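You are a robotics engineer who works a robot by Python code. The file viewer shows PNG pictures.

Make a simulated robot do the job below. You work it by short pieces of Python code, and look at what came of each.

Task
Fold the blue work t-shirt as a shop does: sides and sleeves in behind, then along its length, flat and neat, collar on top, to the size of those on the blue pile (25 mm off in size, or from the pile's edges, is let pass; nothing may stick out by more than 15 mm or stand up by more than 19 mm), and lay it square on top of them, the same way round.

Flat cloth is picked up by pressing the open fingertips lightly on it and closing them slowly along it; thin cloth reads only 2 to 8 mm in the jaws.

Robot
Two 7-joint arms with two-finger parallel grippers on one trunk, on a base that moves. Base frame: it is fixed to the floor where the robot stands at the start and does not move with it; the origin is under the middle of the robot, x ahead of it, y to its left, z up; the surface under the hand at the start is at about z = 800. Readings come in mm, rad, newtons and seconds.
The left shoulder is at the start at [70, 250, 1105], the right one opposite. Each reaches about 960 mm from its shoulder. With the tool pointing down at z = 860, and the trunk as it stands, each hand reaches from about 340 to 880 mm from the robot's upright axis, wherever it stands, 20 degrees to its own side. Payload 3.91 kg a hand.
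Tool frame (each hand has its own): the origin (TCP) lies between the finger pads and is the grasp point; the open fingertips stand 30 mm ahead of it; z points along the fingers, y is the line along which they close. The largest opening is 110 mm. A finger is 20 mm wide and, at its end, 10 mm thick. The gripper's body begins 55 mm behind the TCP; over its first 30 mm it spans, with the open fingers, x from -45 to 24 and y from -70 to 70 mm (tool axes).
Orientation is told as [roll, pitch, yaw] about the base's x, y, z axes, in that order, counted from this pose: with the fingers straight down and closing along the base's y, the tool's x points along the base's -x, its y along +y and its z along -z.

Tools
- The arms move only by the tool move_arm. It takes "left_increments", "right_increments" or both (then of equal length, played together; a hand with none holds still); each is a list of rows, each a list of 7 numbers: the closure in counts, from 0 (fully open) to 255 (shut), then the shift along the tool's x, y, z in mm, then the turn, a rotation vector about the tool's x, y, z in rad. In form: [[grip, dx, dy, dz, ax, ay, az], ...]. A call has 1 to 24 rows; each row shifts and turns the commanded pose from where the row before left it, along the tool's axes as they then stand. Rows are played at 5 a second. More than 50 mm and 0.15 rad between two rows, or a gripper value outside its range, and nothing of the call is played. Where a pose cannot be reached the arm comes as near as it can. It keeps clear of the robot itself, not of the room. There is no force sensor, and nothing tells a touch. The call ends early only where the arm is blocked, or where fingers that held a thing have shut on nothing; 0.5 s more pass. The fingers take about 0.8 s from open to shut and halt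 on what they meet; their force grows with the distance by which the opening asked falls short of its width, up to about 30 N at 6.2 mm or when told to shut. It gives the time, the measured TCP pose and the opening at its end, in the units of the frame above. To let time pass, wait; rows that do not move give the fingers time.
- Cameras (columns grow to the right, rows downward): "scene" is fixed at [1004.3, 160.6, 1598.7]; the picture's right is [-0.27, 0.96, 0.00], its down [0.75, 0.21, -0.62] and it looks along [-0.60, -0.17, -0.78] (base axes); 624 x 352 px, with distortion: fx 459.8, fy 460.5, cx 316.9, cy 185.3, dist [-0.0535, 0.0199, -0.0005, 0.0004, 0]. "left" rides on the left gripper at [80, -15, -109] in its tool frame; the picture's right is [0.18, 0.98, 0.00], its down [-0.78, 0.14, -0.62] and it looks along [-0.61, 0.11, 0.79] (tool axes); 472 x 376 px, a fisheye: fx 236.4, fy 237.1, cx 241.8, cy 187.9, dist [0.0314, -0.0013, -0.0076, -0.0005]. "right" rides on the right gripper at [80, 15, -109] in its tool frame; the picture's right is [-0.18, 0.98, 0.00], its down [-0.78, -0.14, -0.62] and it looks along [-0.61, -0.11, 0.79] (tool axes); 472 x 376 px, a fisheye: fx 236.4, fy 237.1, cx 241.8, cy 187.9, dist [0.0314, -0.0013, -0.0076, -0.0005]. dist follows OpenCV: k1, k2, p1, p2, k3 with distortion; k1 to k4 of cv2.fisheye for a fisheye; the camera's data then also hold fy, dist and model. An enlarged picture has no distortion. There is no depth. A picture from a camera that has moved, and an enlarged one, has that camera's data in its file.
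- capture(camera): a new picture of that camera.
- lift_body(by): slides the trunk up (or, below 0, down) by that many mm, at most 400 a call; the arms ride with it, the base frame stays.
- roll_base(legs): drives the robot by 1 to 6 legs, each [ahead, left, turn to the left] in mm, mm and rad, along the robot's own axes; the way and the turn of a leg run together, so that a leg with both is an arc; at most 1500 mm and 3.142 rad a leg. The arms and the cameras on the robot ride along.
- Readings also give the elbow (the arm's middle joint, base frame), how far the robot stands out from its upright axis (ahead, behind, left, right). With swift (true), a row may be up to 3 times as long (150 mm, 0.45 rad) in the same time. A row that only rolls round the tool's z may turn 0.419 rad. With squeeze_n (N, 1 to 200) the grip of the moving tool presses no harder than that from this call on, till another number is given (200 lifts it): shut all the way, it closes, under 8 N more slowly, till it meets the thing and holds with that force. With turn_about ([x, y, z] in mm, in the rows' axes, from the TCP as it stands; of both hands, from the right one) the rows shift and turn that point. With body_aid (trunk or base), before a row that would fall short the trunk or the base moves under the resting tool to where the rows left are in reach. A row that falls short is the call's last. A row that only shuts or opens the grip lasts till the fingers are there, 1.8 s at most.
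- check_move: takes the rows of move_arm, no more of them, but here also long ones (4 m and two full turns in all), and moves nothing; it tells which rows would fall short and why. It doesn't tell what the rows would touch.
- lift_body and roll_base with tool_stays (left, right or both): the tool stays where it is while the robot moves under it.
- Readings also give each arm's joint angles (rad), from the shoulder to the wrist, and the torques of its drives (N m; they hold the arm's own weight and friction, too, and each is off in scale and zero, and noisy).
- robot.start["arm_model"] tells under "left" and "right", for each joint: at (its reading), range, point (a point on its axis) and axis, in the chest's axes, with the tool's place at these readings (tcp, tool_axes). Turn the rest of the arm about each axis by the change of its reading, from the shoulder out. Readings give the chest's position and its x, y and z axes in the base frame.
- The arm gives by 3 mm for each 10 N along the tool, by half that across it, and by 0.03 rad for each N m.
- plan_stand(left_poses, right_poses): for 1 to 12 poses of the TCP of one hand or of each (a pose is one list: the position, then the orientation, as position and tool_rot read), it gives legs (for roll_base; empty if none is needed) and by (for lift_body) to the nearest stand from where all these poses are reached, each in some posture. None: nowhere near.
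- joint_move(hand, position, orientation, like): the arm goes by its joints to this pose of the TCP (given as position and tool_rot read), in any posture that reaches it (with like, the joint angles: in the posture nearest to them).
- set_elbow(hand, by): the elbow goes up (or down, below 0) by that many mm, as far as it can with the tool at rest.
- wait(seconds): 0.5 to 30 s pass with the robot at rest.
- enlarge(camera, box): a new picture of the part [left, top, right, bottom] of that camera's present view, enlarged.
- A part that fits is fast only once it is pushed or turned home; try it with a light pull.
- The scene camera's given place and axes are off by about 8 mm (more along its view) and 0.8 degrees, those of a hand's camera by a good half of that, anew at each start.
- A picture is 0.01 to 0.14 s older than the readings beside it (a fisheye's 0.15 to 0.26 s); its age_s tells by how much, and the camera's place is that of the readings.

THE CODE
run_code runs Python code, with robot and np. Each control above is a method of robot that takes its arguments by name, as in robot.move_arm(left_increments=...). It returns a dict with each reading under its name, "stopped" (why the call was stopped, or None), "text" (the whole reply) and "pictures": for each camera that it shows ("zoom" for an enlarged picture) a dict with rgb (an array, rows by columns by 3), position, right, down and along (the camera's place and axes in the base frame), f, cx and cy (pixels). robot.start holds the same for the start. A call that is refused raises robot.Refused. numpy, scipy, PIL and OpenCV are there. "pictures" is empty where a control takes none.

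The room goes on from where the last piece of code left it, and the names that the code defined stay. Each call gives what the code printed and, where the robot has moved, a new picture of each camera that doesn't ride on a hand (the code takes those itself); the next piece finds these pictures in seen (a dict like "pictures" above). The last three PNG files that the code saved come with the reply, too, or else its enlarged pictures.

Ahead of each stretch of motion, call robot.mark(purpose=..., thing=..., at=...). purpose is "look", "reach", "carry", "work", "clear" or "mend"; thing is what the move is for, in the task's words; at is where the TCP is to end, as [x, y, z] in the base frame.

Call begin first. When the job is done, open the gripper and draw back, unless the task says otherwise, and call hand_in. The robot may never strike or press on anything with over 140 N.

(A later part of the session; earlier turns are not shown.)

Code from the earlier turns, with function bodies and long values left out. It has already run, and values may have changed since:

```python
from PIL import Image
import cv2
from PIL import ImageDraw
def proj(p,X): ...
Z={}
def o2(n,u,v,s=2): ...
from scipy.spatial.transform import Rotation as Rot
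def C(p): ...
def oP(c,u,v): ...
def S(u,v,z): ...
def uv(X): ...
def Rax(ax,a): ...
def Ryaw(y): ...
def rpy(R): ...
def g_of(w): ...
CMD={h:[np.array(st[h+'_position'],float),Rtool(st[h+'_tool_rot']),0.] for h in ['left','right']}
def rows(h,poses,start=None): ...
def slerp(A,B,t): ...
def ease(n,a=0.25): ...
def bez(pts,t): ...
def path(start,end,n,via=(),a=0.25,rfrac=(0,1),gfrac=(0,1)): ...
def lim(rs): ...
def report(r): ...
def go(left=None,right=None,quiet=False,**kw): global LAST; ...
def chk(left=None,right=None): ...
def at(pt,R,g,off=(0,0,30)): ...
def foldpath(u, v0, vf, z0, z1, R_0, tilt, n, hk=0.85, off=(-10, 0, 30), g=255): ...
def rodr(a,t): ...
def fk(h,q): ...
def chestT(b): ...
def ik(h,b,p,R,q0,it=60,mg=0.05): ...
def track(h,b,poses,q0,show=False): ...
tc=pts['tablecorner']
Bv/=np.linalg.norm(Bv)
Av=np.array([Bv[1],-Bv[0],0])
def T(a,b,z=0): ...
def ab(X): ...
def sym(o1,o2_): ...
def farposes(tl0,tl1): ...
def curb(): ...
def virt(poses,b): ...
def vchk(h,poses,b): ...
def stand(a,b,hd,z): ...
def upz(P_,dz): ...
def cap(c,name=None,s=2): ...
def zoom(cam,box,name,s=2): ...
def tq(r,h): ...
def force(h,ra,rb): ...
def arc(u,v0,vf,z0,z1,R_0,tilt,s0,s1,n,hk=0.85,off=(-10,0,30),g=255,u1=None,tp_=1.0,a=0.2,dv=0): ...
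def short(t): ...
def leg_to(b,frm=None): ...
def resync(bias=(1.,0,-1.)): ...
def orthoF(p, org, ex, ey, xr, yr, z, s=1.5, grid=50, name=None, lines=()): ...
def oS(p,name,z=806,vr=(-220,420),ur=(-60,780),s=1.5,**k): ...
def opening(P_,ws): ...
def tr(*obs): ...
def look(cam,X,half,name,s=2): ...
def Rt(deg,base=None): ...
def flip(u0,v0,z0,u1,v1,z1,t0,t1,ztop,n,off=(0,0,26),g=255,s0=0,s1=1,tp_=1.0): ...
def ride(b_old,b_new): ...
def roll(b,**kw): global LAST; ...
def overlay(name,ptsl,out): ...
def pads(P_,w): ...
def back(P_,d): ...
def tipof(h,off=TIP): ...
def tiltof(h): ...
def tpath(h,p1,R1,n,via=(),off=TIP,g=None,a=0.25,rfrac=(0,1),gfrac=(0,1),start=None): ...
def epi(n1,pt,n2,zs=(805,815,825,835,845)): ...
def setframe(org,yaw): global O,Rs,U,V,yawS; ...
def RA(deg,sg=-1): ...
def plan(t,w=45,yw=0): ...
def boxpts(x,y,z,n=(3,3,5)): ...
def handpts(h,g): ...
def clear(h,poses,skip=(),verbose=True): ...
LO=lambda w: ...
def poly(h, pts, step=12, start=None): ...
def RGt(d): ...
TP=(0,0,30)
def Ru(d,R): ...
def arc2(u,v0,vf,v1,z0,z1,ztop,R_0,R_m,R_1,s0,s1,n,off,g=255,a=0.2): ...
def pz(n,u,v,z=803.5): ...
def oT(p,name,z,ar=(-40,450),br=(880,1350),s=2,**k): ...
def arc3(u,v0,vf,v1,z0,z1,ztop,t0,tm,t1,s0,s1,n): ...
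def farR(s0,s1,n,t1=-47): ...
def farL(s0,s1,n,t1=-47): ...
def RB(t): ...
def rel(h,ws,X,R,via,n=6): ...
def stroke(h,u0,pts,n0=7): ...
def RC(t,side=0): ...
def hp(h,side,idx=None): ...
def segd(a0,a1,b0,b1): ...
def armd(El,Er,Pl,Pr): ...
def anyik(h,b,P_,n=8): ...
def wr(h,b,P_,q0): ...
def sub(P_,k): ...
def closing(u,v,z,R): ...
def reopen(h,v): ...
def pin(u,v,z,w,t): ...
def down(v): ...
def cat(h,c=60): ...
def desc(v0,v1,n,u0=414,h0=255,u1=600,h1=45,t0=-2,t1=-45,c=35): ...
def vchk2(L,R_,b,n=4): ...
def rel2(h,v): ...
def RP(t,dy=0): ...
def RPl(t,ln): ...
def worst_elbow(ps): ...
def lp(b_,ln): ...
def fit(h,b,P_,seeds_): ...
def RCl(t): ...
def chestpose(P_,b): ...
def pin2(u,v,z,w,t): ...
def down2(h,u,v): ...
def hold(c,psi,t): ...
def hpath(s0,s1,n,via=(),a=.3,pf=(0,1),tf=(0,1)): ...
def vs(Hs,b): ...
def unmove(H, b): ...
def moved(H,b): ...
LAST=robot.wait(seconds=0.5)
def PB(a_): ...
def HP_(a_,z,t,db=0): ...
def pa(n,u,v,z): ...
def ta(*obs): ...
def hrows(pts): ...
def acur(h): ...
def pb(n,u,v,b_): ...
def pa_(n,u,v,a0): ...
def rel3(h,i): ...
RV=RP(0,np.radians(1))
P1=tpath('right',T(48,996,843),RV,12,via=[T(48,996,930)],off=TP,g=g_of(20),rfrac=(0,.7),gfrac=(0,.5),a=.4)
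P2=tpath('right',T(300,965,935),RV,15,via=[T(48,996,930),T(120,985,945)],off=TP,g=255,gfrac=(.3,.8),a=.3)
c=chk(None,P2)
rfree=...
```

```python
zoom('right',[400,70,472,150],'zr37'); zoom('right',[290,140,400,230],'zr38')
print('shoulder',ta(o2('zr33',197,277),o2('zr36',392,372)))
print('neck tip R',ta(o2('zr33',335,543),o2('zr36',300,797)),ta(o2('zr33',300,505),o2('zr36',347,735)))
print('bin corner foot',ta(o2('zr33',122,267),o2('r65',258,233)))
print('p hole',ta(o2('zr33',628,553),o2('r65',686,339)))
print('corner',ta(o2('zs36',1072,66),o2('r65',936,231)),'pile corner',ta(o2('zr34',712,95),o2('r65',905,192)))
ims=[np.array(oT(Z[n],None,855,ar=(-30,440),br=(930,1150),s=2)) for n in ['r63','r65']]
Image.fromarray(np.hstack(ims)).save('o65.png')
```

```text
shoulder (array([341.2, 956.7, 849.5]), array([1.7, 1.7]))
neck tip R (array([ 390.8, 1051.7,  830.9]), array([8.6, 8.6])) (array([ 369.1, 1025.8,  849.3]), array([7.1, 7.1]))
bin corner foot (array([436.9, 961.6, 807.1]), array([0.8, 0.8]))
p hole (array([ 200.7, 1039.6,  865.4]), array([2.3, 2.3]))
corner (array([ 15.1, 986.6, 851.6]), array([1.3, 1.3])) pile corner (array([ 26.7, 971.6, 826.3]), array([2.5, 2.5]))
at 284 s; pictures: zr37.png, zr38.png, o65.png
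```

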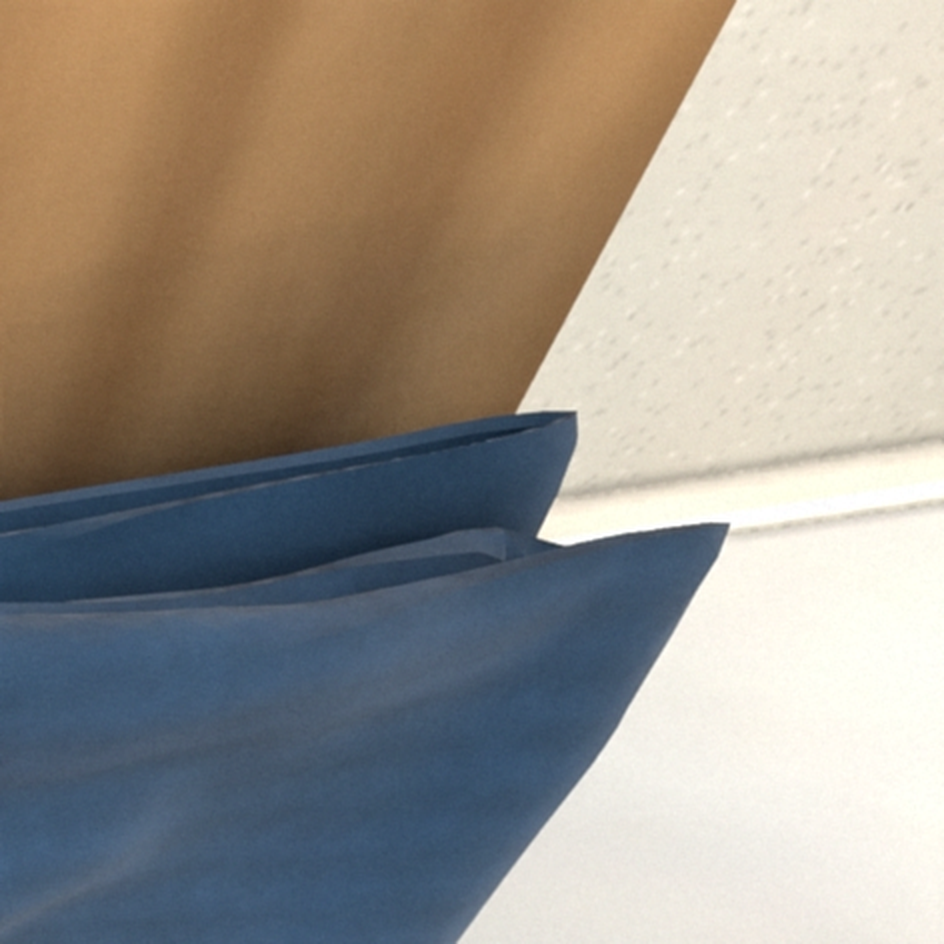

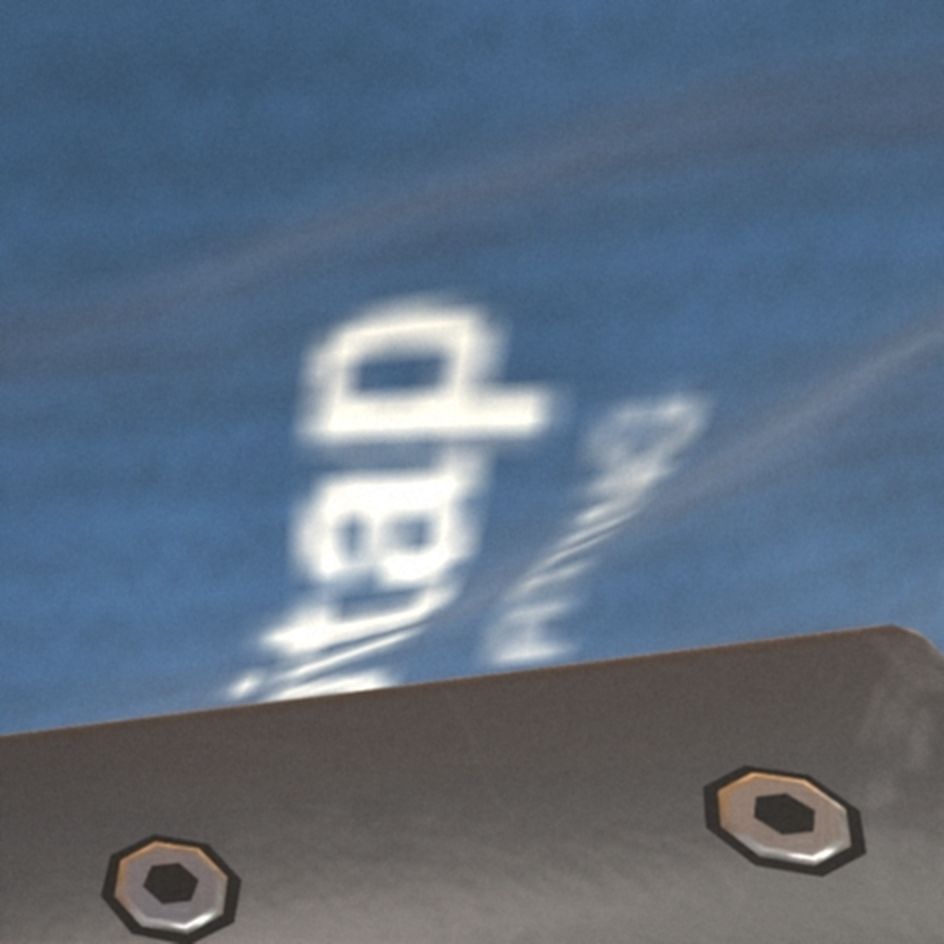

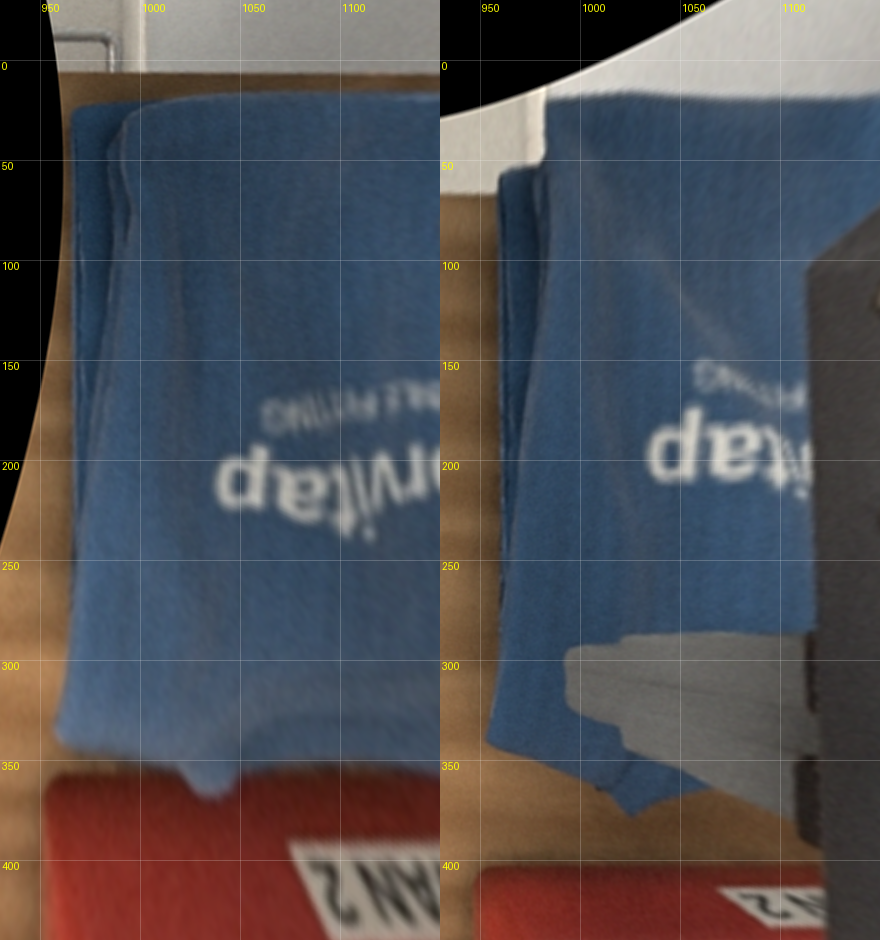

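```python
zoom('right',[240,90,400,230],'zr39')
print({k:(v if k!='rgb' else v.shape) for k,v in Z['zr39'].items()})
```

```text
{'position': array([ 756.4,  466.6, 1072.5]), 'right': array([-0.9,  0.3,  0. ]), 'down': array([0.3, 0.7, 0.6]), 'along': array([ 0.2,  0.6, -0.8]), 'f': 562.6, 'cx': 4.3, 'cy': 321.3, 'age_s': 0.218, 'rgb': (472, 472, 3), 'cam': 'right'}
at 284 s; pictures: zr39.png
```

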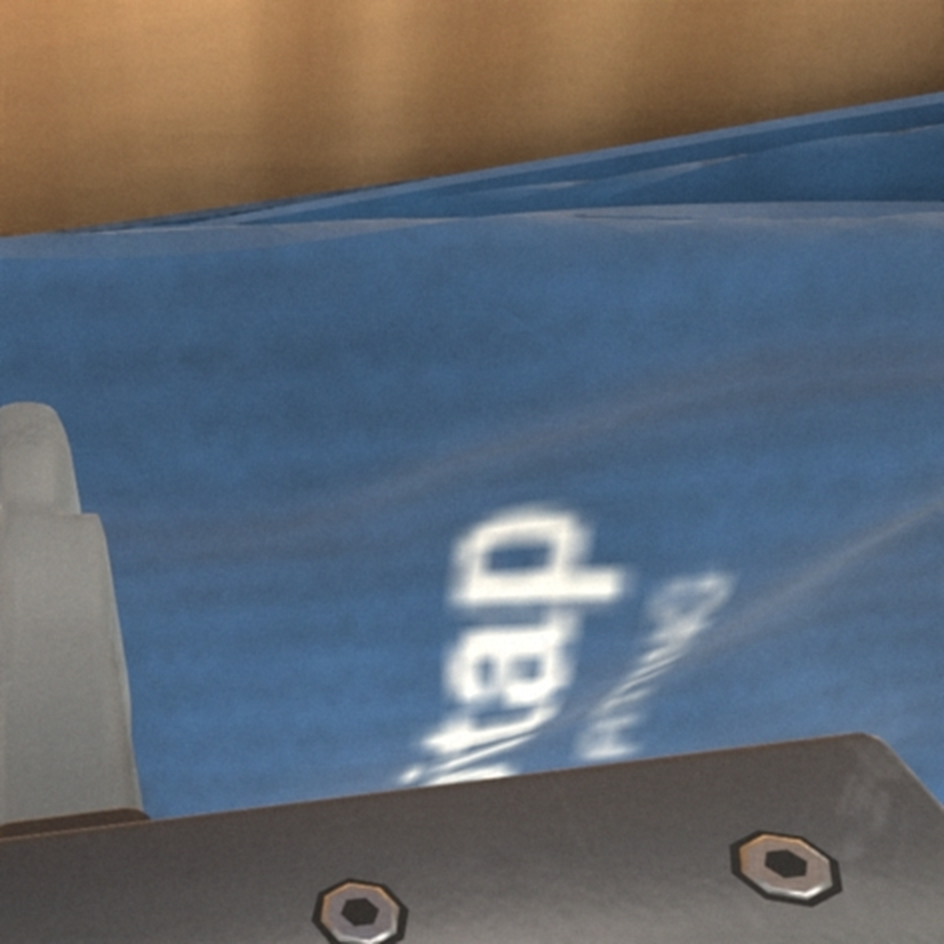

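```python
from scipy import ndimage as ndi
def orth(names,z,ar,br,sh=(0,0)):
    A,B=np.meshgrid(np.arange(*ar)+sh[0],np.arange(*br)+sh[1],indexing='ij')
    W=np.array([tc[0],tc[1],z])+A[...,None]*Av+B[...,None]*Bv
    acc=np.zeros(A.shape); wt=np.zeros(A.shape)
    for n in names:
        p=Z[n]; im=p['rgb'].astype(np.float32); m=proj(C(p),W).astype(np.float32)
        blue=((im[...,2]>im[...,0]*1.22)|(im.min(2)>170)).astype(np.float32)
        g=cv2.remap(np.log(im.sum(2)+10),m[...,0],m[...,1],cv2.INTER_LINEAR); ok=cv2.remap(blue,m[...,0],m[...,1],cv2.INTER_LINEAR,borderValue=0)>0.99
        ok=ndi.binary_erosion(ok,iterations=1).astype(float)
        f=lambda s: ndi.gaussian_filter(g*ok,s)/(ndi.gaussian_filter(ok,s)+1e-6)
        d=np.tanh((f(1.3)-f(5))/0.02); acc+=d*ok; wt+=ok
    return acc/(wt+1e-6),wt>0
def sweep(NA,NB,ar,br,zs,sh=(0,0),sg=9):
    out=[]
    for z in zs:
        a,ma=orth(NA,z,ar,br); b,mb=orth(NB,z,ar,br,sh); m=(ma&mb).astype(float); G=lambda x: ndi.gaussian_filter(x*m,sg)
        out.append(np.where(G(m)>0.4,G(a*b)/np.sqrt(G(a*a)*G(b*b)+1e-9),-1))
    return np.array(out)
def showH(Sc,zs,ar,br,name,thr=0.45,step=20,dz=0):
    H=np.array(zs)[Sc.argmax(0)]+dz; M=Sc.max(0)
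    im=cv2.applyColorMap(np.clip((H-838)*255/42,0,255).astype(np.uint8),cv2.COLORMAP_JET)[...,::-1].copy(); im[M<thr]=60
    I=Image.fromarray(im).resize((im.shape[1]*3,im.shape[0]*3),0); D=ImageDraw.Draw(I)
    for i in range(10,H.shape[0],step):
        D.text((0,i*3-5),str(ar[0]+i),fill=(255,255,255))
        for j in range(20,H.shape[1],step):
            if M[i,j]>=thr: D.text((j*3-8,i*3-5),str(int(H[i,j])),fill=(0,0,0))
    for j in range(20,H.shape[1],step): D.text((j*3-10,0),str(br[0]+j),fill=(255,255,255))
    I.save(name); return H,M
zs=list(range(836,884,2)); ar=(10,380); br=(950,1130)
for sh in (-4,-2,0,2,4):
    Sc=sweep(['zr33','zr34'],['zr39','zr36'],ar,br,zs,(0,sh)); M=Sc.max(0); print(sh,M[M>-1].mean())
```

```text
-4 0.5442594687048948
-2 0.3157863742828785
0 0.08622374690933285
2 -0.012019606134184693
4 0.087705748902242
at 284 s; pictures: none, as the robot has not moved
```

```python
best=None
for sh in (-6,-5,-4.5,-3.5):
    Sc=sweep(['zr33','zr34'],['zr39','zr36'],ar,br,zs,(0,sh)); M=Sc.max(0); m=M[M>-1].mean(); print(sh,m)
    if best is None or m>best[0]: best=(m,Sc)
H,M=showH(best[1],zs,ar,br,'h1.png')
```

```text
-6 0.5926533974034359
-5 0.5996142594190823
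-4.5 0.5794077526896185
-3.5 0.5014196943696291
at 284 s; pictures: h1.png
```

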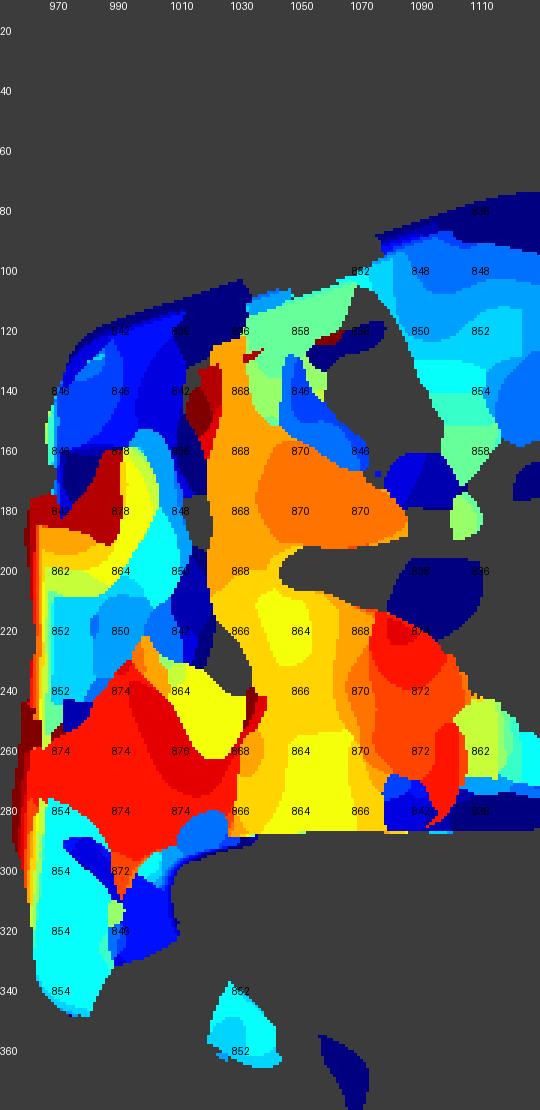

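```python
def orth(names,z,ar,br,sh=(0,0),kill=True):
    A,B=np.meshgrid(np.arange(*ar)+sh[0],np.arange(*br)+sh[1],indexing='ij')
    W=np.array([tc[0],tc[1],z])+A[...,None]*Av+B[...,None]*Bv
    acc=np.zeros(A.shape); wt=np.zeros(A.shape)
    for n in names:
        p=Z[n]; im=p['rgb'].astype(np.float32); m=proj(C(p),W).astype(np.float32)
        blue=((im[...,2]>im[...,0]*1.22)|(im.min(2)>170)).astype(np.float32)
        g=cv2.remap(np.log(im.sum(2)+10),m[...,0],m[...,1],cv2.INTER_LINEAR); ok=cv2.remap(blue,m[...,0],m[...,1],cv2.INTER_LINEAR,borderValue=0)>0.99
        ok=ndi.binary_erosion(ok,iterations=1).astype(float)
        f=lambda s: ndi.gaussian_filter(g*ok,s)/(ndi.gaussian_filter(ok,s)+1e-6)
        d=np.tanh((f((1.5,1.5))-f((7,1.5) if kill else (5,5)))/0.012); acc+=d*ok; wt+=ok
    return acc/(wt+1e-6),wt>0
best=None
for sh in (-6,-5,-4):
    Sc=sweep(['zr33','zr34'],['zr39','zr36'],ar,br,zs,(0,sh),sg=10); M=Sc.max(0); m=M[M>-1].mean(); print(sh,m)
    if best is None or m>best[0]: best=(m,Sc)
H,M=showH(best[1],zs,ar,br,'h1.png',thr=.35)
```

```text
-6 0.41049737703329386
-5 0.4141061459562413
-4 0.3993953518299606
at 284 s; pictures: h1.png
```

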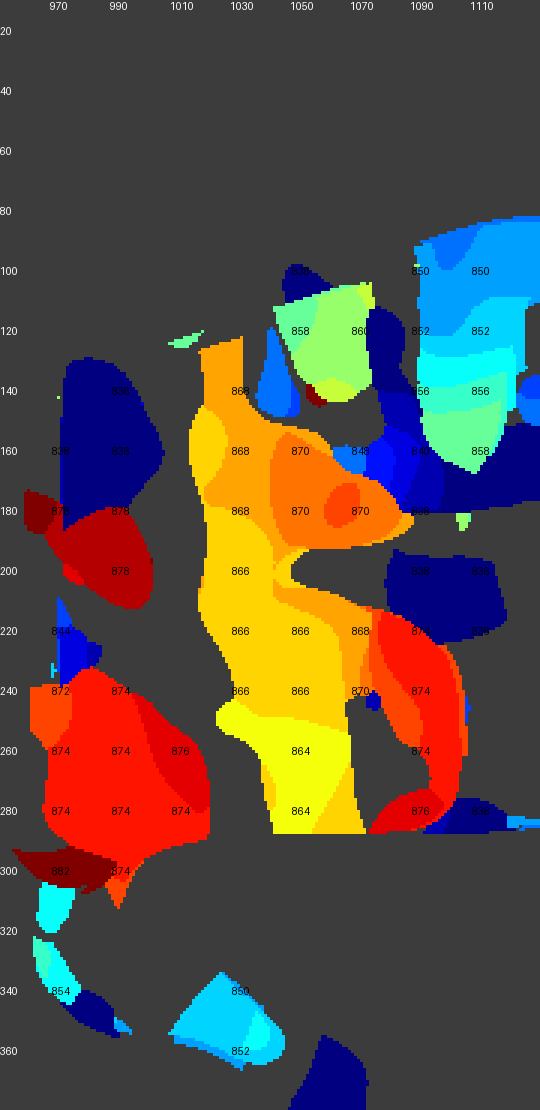

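```python
RVL=RPl(0,-22)
cb=curb(); blow=(cb[0],cb[1],cb[2],cb[3]-190)
Lp=[at(T(170,1215,990),RVL,g_of(60),TP)]+[at(T(a_,b_,847),RVL,g_of(60),TP) for a_,b_ in [(270,1238),(160,1240),(65,1235),(240,1175)]]
Rp=[CMD['right']]+[at(T(a_,b_,843),RV,g_of(60),TP) for a_,b_ in [(275,980),(165,988),(160,1060),(60,1000)]]
print(chk([Lp[0]],None)['text'][:1])
print(vchk2(Lp,Rp,blow))
qL=np.array(LAST['left_joint angles']); w,q,E=track('left',blow,Lp,qL); print(w,[int(worst_elbow(e)) for e in E])
w,q,E=track('left',cb,Lp[:1],qL); print(w,[int(worst_elbow(e)) for e in E])
clear('left',Lp)
```

```text
every row is in reach
e
every row is in reach
0.08759226463088259 [1153, 1049, 1159, 1196, 1100]
0.0030523983131181534 [1148]
left clear: {'finger/pile': (10.3, 4)}
at 284 s; pictures: scene
```

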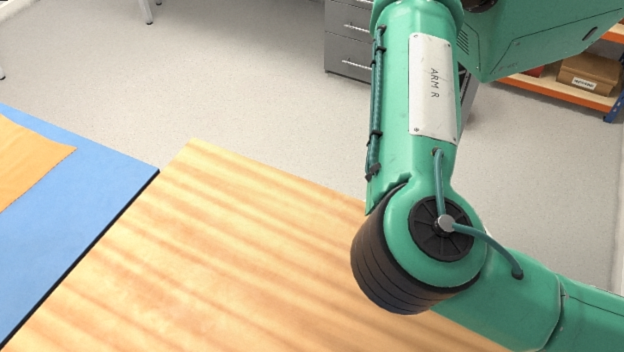

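```python
zoom('left',[110,0,300,130],'zl40'); zoom('left',[230,0,400,140],'zl41')
P=tpath('left',T(200,1222,975),RVL,9,off=TP,g=g_of(60))
c=chk(P,None)
if 'every row' in c['text']:
    robot.mark(purpose='reach',thing='left side of the folded blue t-shirt, to pat it flat',at=[float(x) for x in P[-1][0]])
    r=go(P,None,quiet=True)
    r=robot.lift_body(by=-190,tool_stays='both'); LAST=r; report(r); print(ab(r['left_elbow']))
    cap('left','l66'); look('left',T(300,1230,850),70,'zl42'); look('left',T(100,1230,850),80,'zl43')
```

```text
every row is in reach
left pos [ 727.7  805.2 1002.1] err [ 1.5  1.2 -0.7] roterr(mrad) [-7.6 -3.4  9.9] grip 58.5 elbow [347.1, 793.8, 1144.0]
    q [1.616, 0.138, -1.482, 1.052, 1.182, -1.681, 1.585] tq [36.64, -0.14, 9.6, 0.03, -0.2, -0.2, -0.09]
right pos [783.2 545.  964.7] err [ 0.9  0.4 -0.3] roterr(mrad) [9.4 1.6 2.3] grip 0.0 elbow [782.0, 170.0, 1154.4]
    q [1.665, 0.639, -1.618, 1.574, -1.497, 1.567, -2.927] tq [19.33, -0.82, 6.92, -0.58, -0.09, -0.1, 0.1]
clock 290.1 stopped None base [169.5, 276.7, 0.694] chest [175.3, 277.2, 1123.2]
[-171.7 1135.3 1144. ]
at 290 s; pictures: scene, l66.png, zl42.png, zl43.png
```

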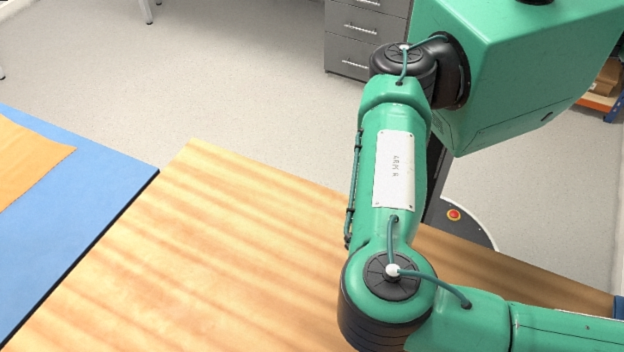

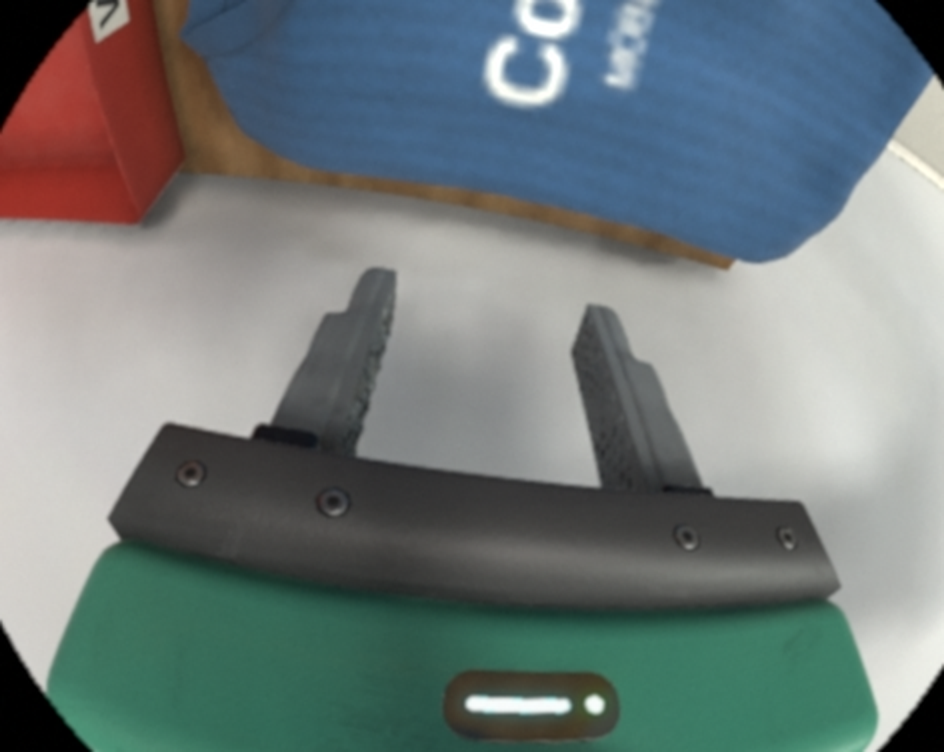

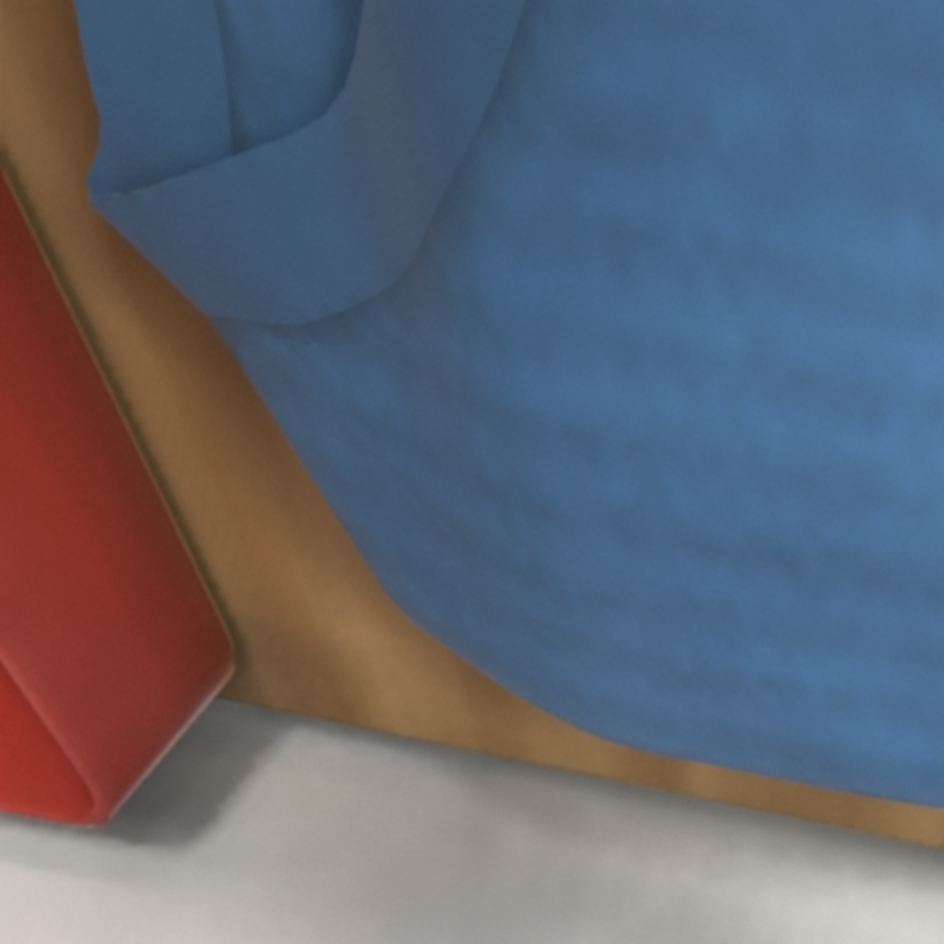

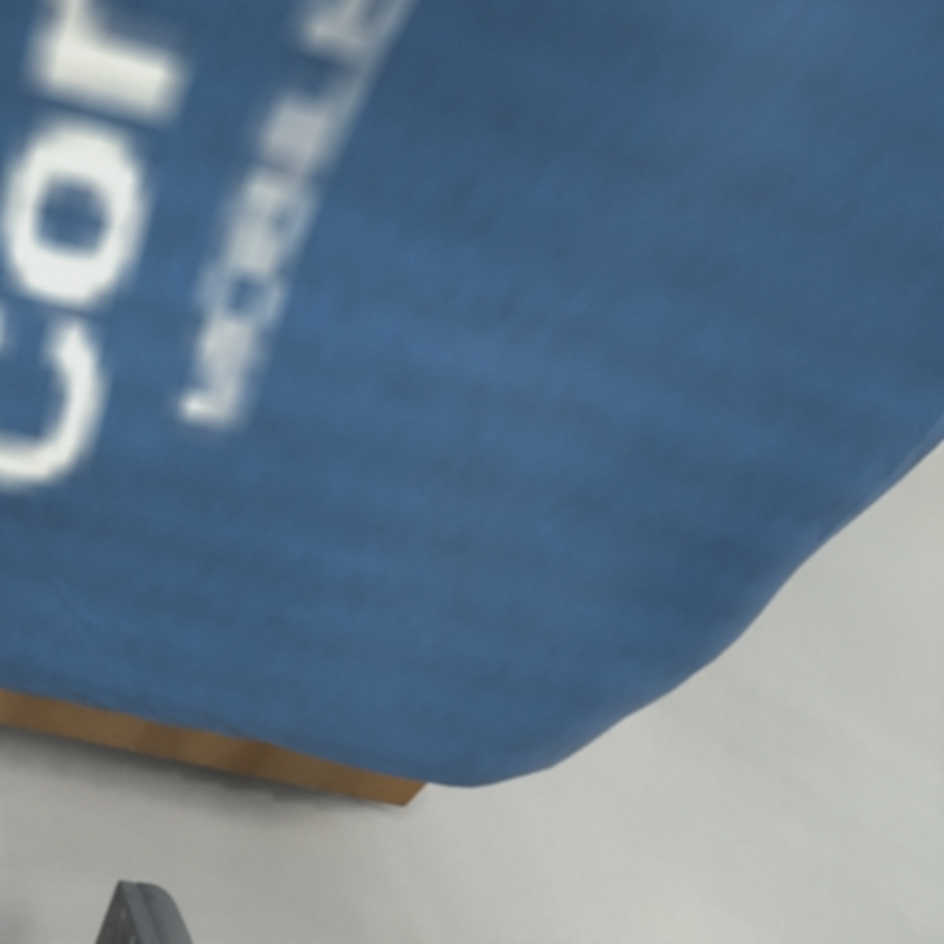

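```python
print('corner',ta(o2('l63',641,284),o2('zl43',405,806)),'bin foot',ta(o2('zl33',265,540),o2('zl42',234,668)),'neck',ta(o2('zl33',140,158),o2('zl42',90,203)),'o',ta(o2('zl35',440,150),o2('zl43',77,215)))
zoom('left',[170,0,330,120],'zl44')
zs=list(range(830,892,2)); ar=(0,400); br=(1120,1290); best=None
for sh in (-3,-1.5,0,1.5,3):
    Sc=sweep(['zl40','zl41','zl33'],['zl42','zl43','zl44'],ar,br,zs,(0,sh),sg=9); M=Sc.max(0); m=M[M>-1].mean(); print(sh,m)
    if best is None or m>best[0]: best=(m,Sc)
H,M=showH(best[1],zs,ar,br,'h2.png',thr=.35)
ims=[np.array(oT(Z[n],None,858,ar=(-30,440),br=(1100,1330),s=2)) for n in ['l63','l66']]
Image.fromarray(np.hstack(ims)).save('o66.png')
```

```text
corner (array([  -3. , 1322.1,  803. ]), array([0.3, 0.3])) bin foot (array([ 427.3, 1311.8,  803.5]), array([0.9, 0.9])) neck (array([ 383.7, 1196.8,  836.7]), array([0.5, 0.5])) o (array([ 195. , 1160.6,  858.3]), array([0.6, 0.6]))
-3 0.4631102381598953
-1.5 0.5124951658765782
0 0.4978453096633347
1.5 0.4360864334384192
3 0.38278665757316493
at 290 s; pictures: zl44.png, h2.png, o66.png
```

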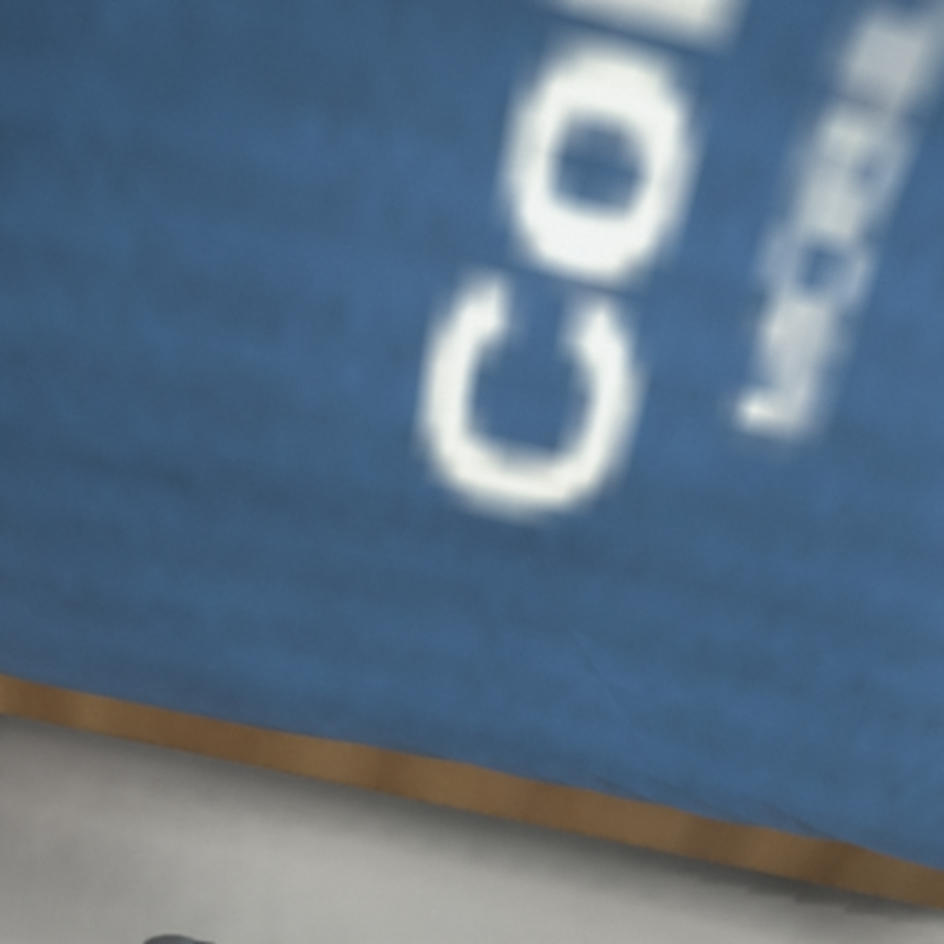

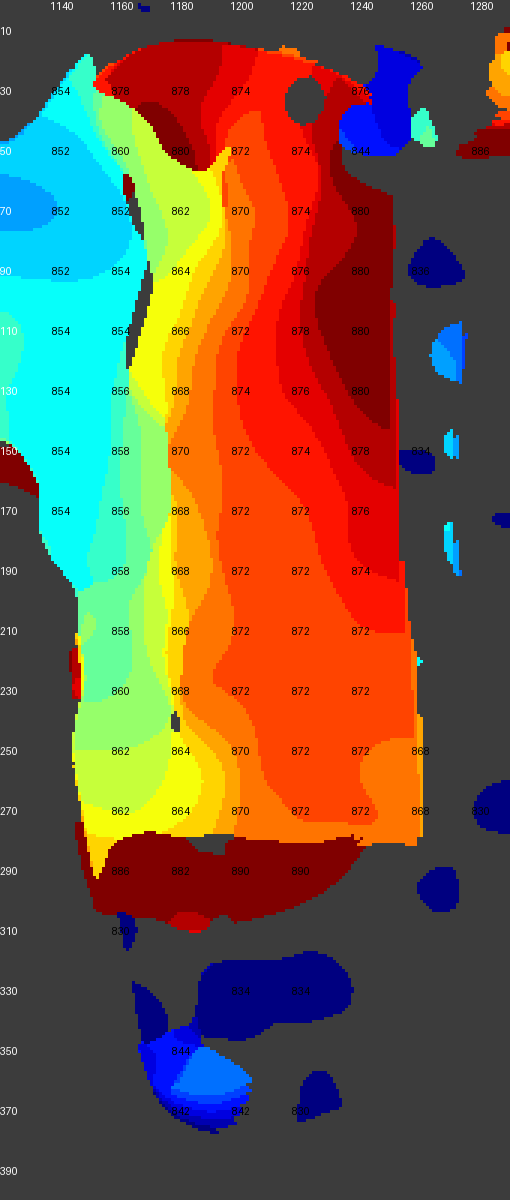

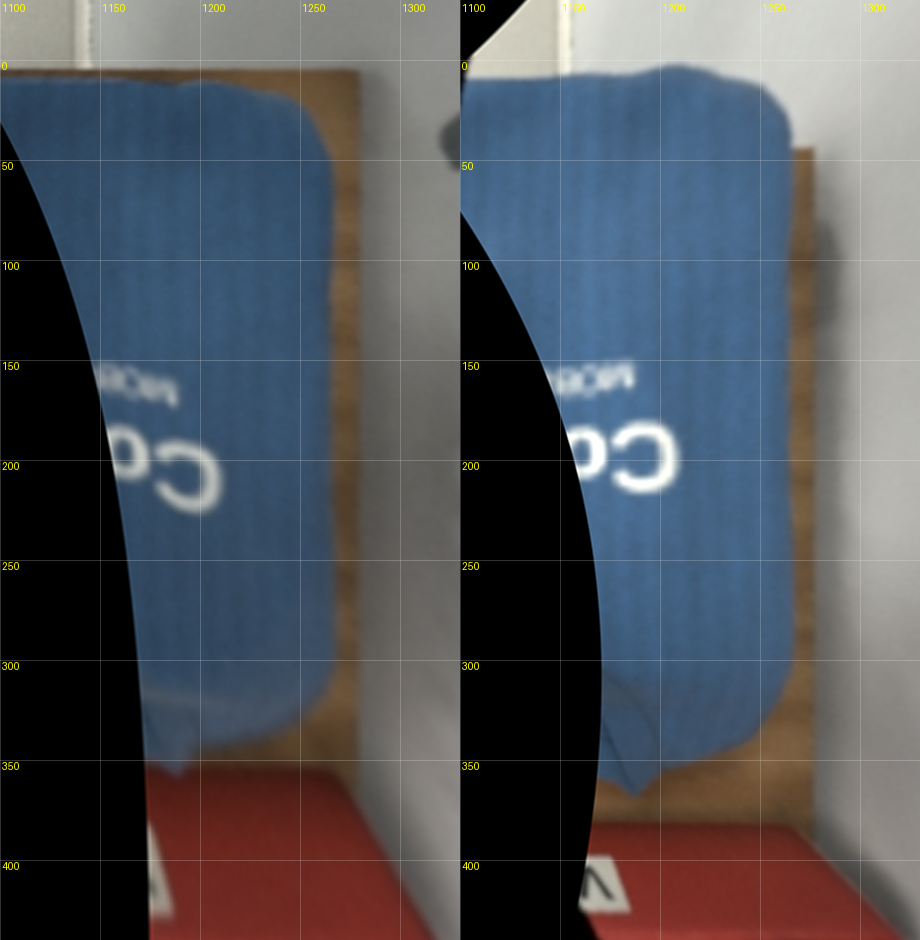

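```python
resync((0,0,0.5))
for h,R in (('left',RVL),('right',RV)): print(h,Rot.from_matrix(CMD[h][1]@R.T).magnitude())
def pats(h,R,spots,w,zup=900,n=9,n0=9,start=None):
    out=[]; s=start or CMD[h]
    for i,(a_,b_,z) in enumerate(spots):
        p0=s[0]+s[1]@np.array(TP,float); p1=T(a_,b_,z)
        via=[np.r_[p1[:2],max(zup+15,p0[2]-10)]] if p0[2]>zup else [np.r_[p0[:2],zup+35],np.r_[p1[:2],zup+35]]
        seg=tpath(h,p1,R,n0 if i==0 else n,via=via,off=TP,g=g_of(w),start=s,a=.3,gfrac=(0,.5)); seg.append(seg[-1]); out+=seg; s=seg[-1]
    return out
PLs=pats('left',RVL,[(262,1250,847),(135,1250,847)],60,n=11); PRs=pats('right',RV,[(272,984,843),(150,992,843)],60,n=11)
for p in PRs[8:]: print(ab(p[0]+p[1]@np.array(TP,float)).round(),end=' ')
print(lim(rows('left',PLs)),lim(rows('right',PRs)),len(PLs)); c=chk(PLs,PRs)
if 'every row' in c['text']:
    robot.mark(purpose='work',thing='pat the folded blue t-shirt flat',at=[float(x) for x in PLs[-1][0]])
    rfree=LAST; r=go(PLs,PRs); print(force('left',rfree,r),force('right',rfree,r)); cap('left','l67'); cap('right','r67')
```

```text
left 0.012984451173227933
right 0.009770730356822532
[272. 984. 843.] [272. 984. 843.] [272. 984. 850.] [269. 984. 864.] [261. 985. 884.] [245. 986. 902.] [223. 987. 911.] [199. 989. 911.] [177. 990. 902.] [161. 991. 884.] [153. 992. 864.] [150. 992. 850.] [150. 992. 843.] [150. 992. 843.] (np.float64(23.7), np.float64(0.002)) (np.float64(23.8), np.float64(0.001)) 22
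every row is in reach
left pos [666.2 842.6 879.7] err [-0.8 -0.2  4.9] roterr(mrad) [ 6.1 -5.8 -8.1] grip 58.5 elbow [286.7, 841.2, 1077.0]
    q [1.447, 0.328, -1.545, 1.269, 1.072, -1.545, 1.649] tq [25.72, -0.27, 5.49, -0.08, 0.77, -0.42, -0.12]
right pos [638.9 598.  878.8] err [-0.3  0.9  5.8] roterr(mrad) [ 1.8 -7.4 -7.7] grip 60.1 elbow [765.0, 252.2, 1111.9]
    q [1.546, 0.431, -1.677, 1.717, -1.62, 1.461, -2.56] tq [12.57, -0.94, 2.92, 1.52, 0.34, -0.12, -0.02]
clock 294.8 stopped None base [169.6, 276.7, 0.694] chest [173.1, 275.9, 1123.1]
[ 1.1  0.5 15. ] [ 5.2  0.8 10.1]
at 296 s; pictures: scene, l67.png, r67.png
```

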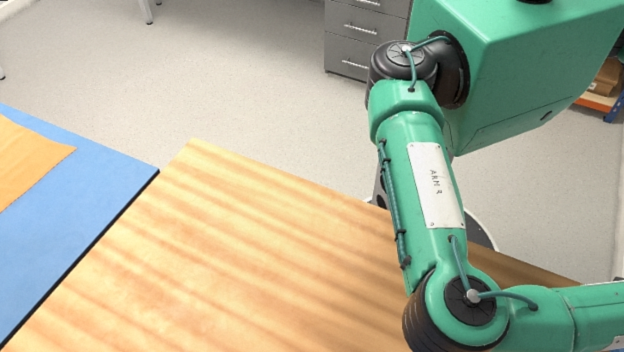

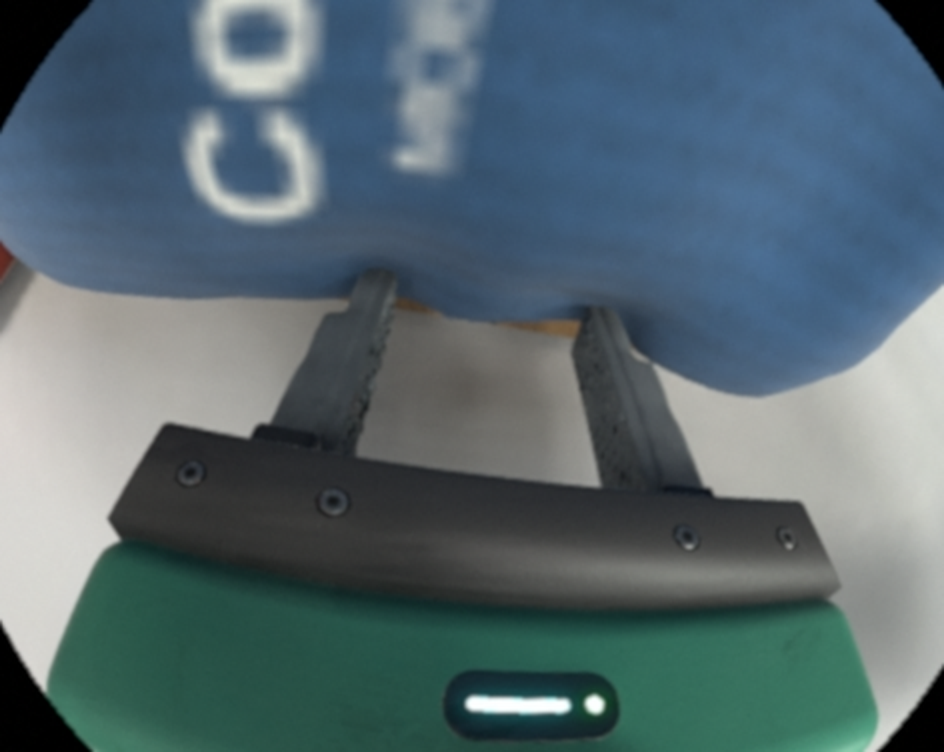

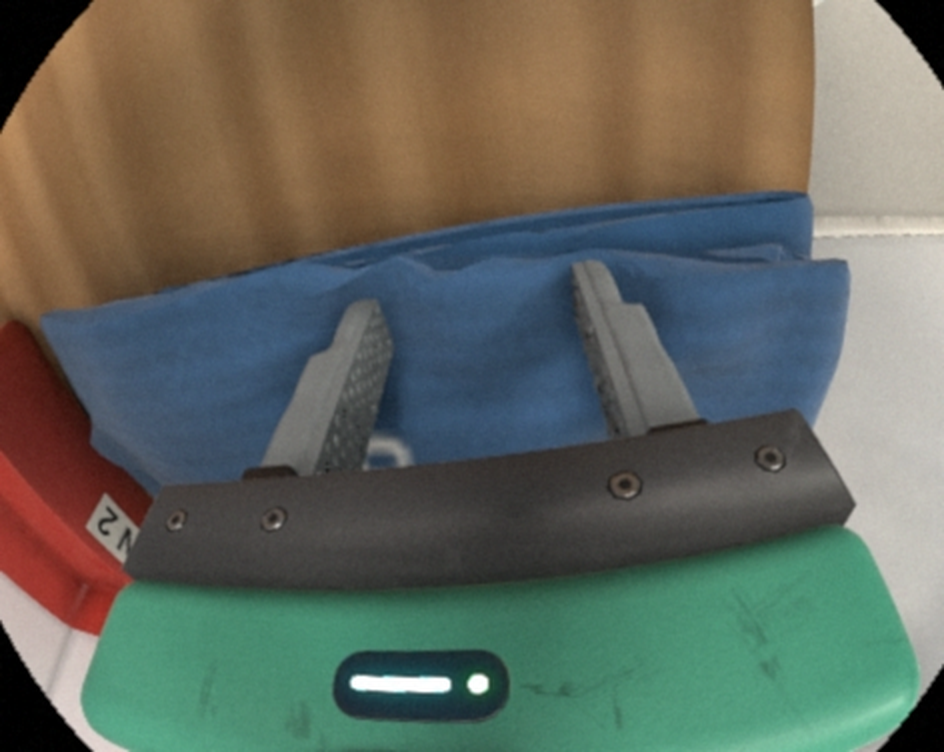

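```python
HL,ML=H.copy(),M.copy()
L=tpath('left',T(70,1235,950),RVL,8,via=[T(135,1250,930)],off=TP); R_=tpath('right',T(205,1010,960),RV,8,via=[T(150,992,935)],off=TP)
c=chk(L,R_)
if 'every row' in c['text']:
    robot.mark(purpose='work',thing='pat the folded blue t-shirt flat',at=[float(x) for x in L[-1][0]])
    r=go(L,R_); rfree=r; cap('left','l68'); cap('right','r68'); zoom('left',[70,0,260,150],'zl45'); zoom('left',[180,0,340,130],'zl46')
```

```text
every row is in reach
left pos [600.6 839.5 976.9] err [ 0.2  0.3 -0.9] roterr(mrad) [-0.3 -1.8 -7. ] grip 58.5 elbow [231.1, 875.0, 1124.9]
    q [1.574, 0.494, -1.489, 1.545, 1.185, -1.709, 1.702] tq [33.69, 0.11, 12.15, -0.12, -0.2, -0.33, -0.09]
right pos [695.7 606.4 988.3] err [-0.8  1.  -1.7] roterr(mrad) [-5.7 -4.1 -6.7] grip 60.3 elbow [766.1, 241.1, 1169.0]
    q [1.698, 0.454, -1.597, 1.587, -1.461, 1.602, -2.723] tq [20.2, -0.19, 7.35, -1.22, -0.06, -0.02, 0.13]
clock 298.4 stopped None base [169.5, 276.7, 0.694] chest [174.6, 277.7, 1122.3]
at 298 s; pictures: scene, r68.png, zl45.png, zl46.png
```

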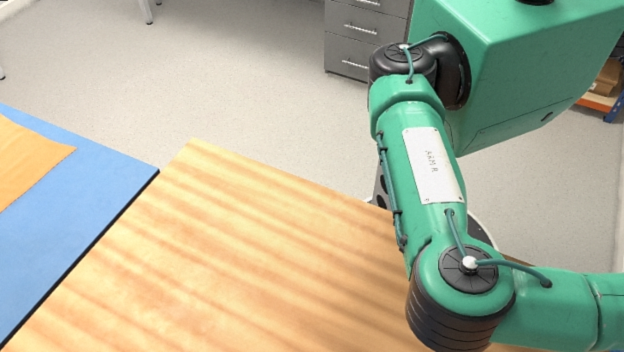

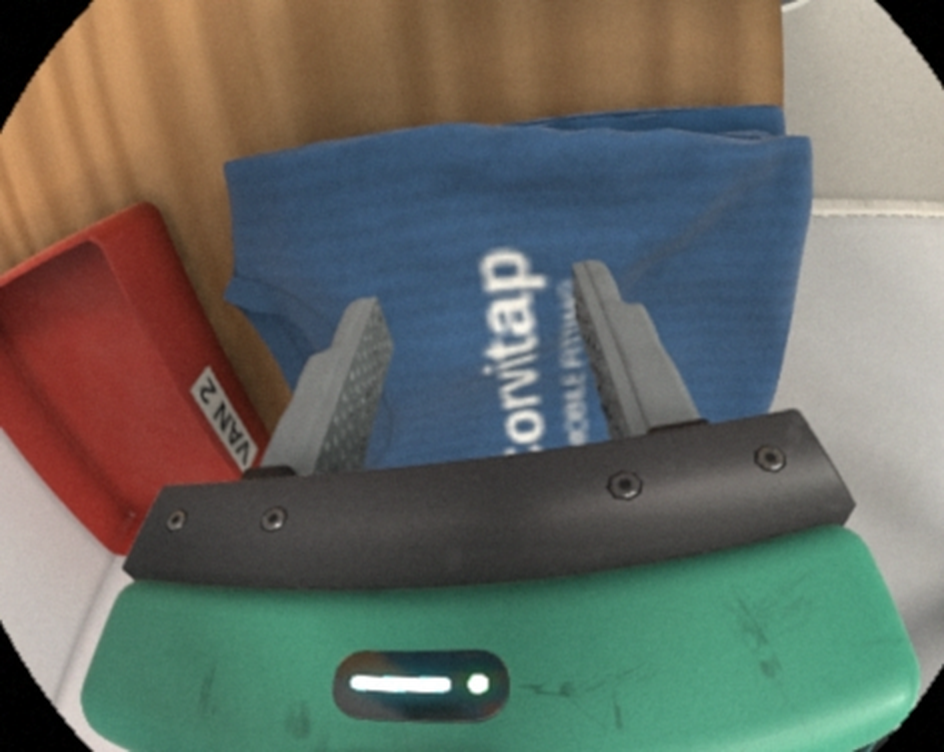

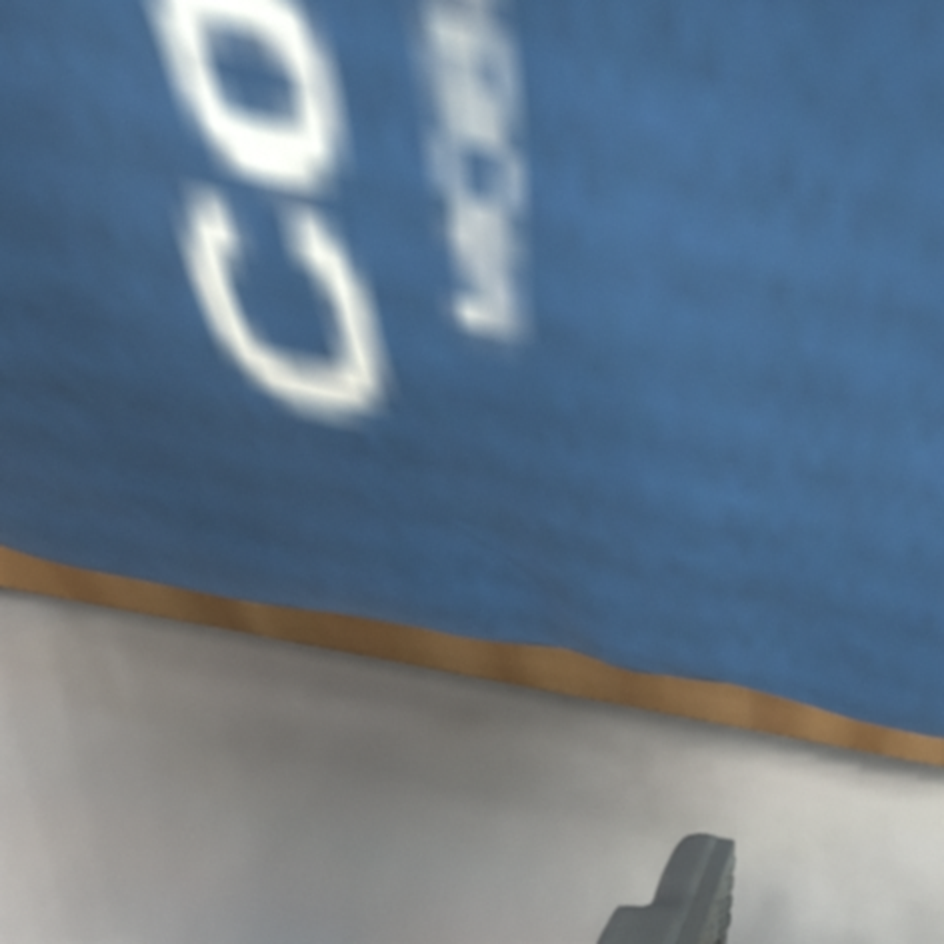

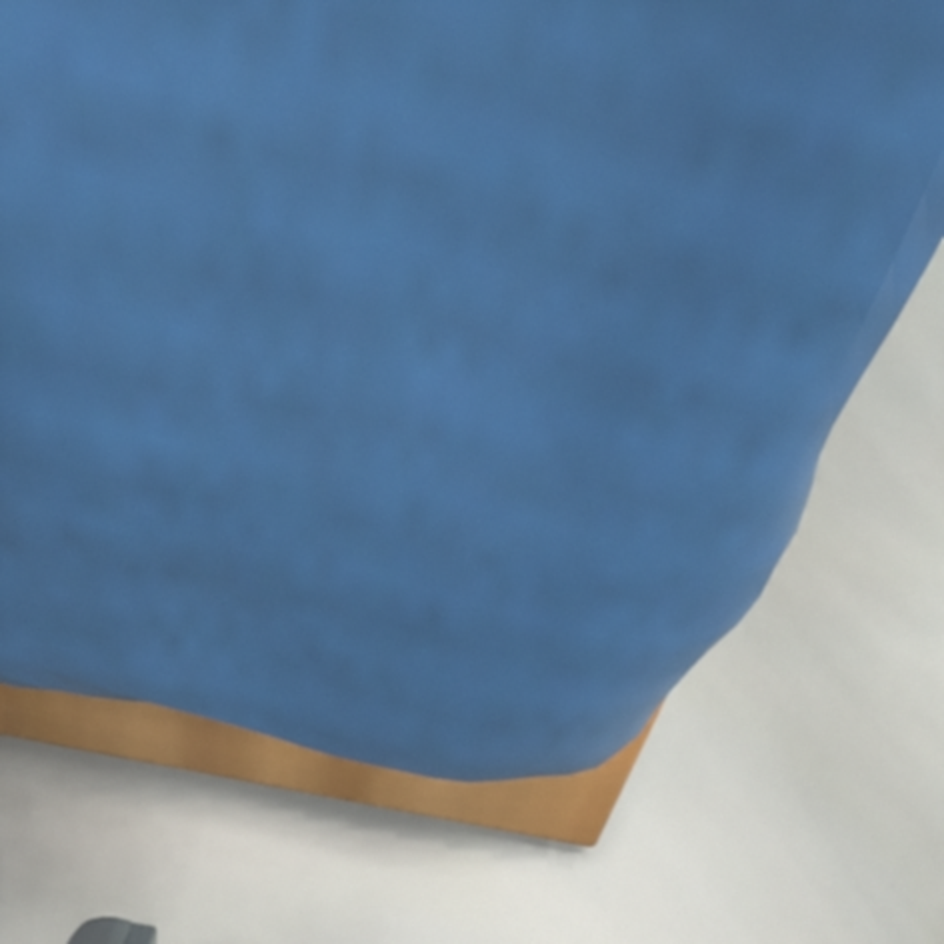

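```python
p=look('scene',T(190,1115,850),75,'zs50',2)
cap('left','l70'); cap('right','r70')
```

```text
at 298 s; pictures: zs50.png, l70.png, r70.png
```

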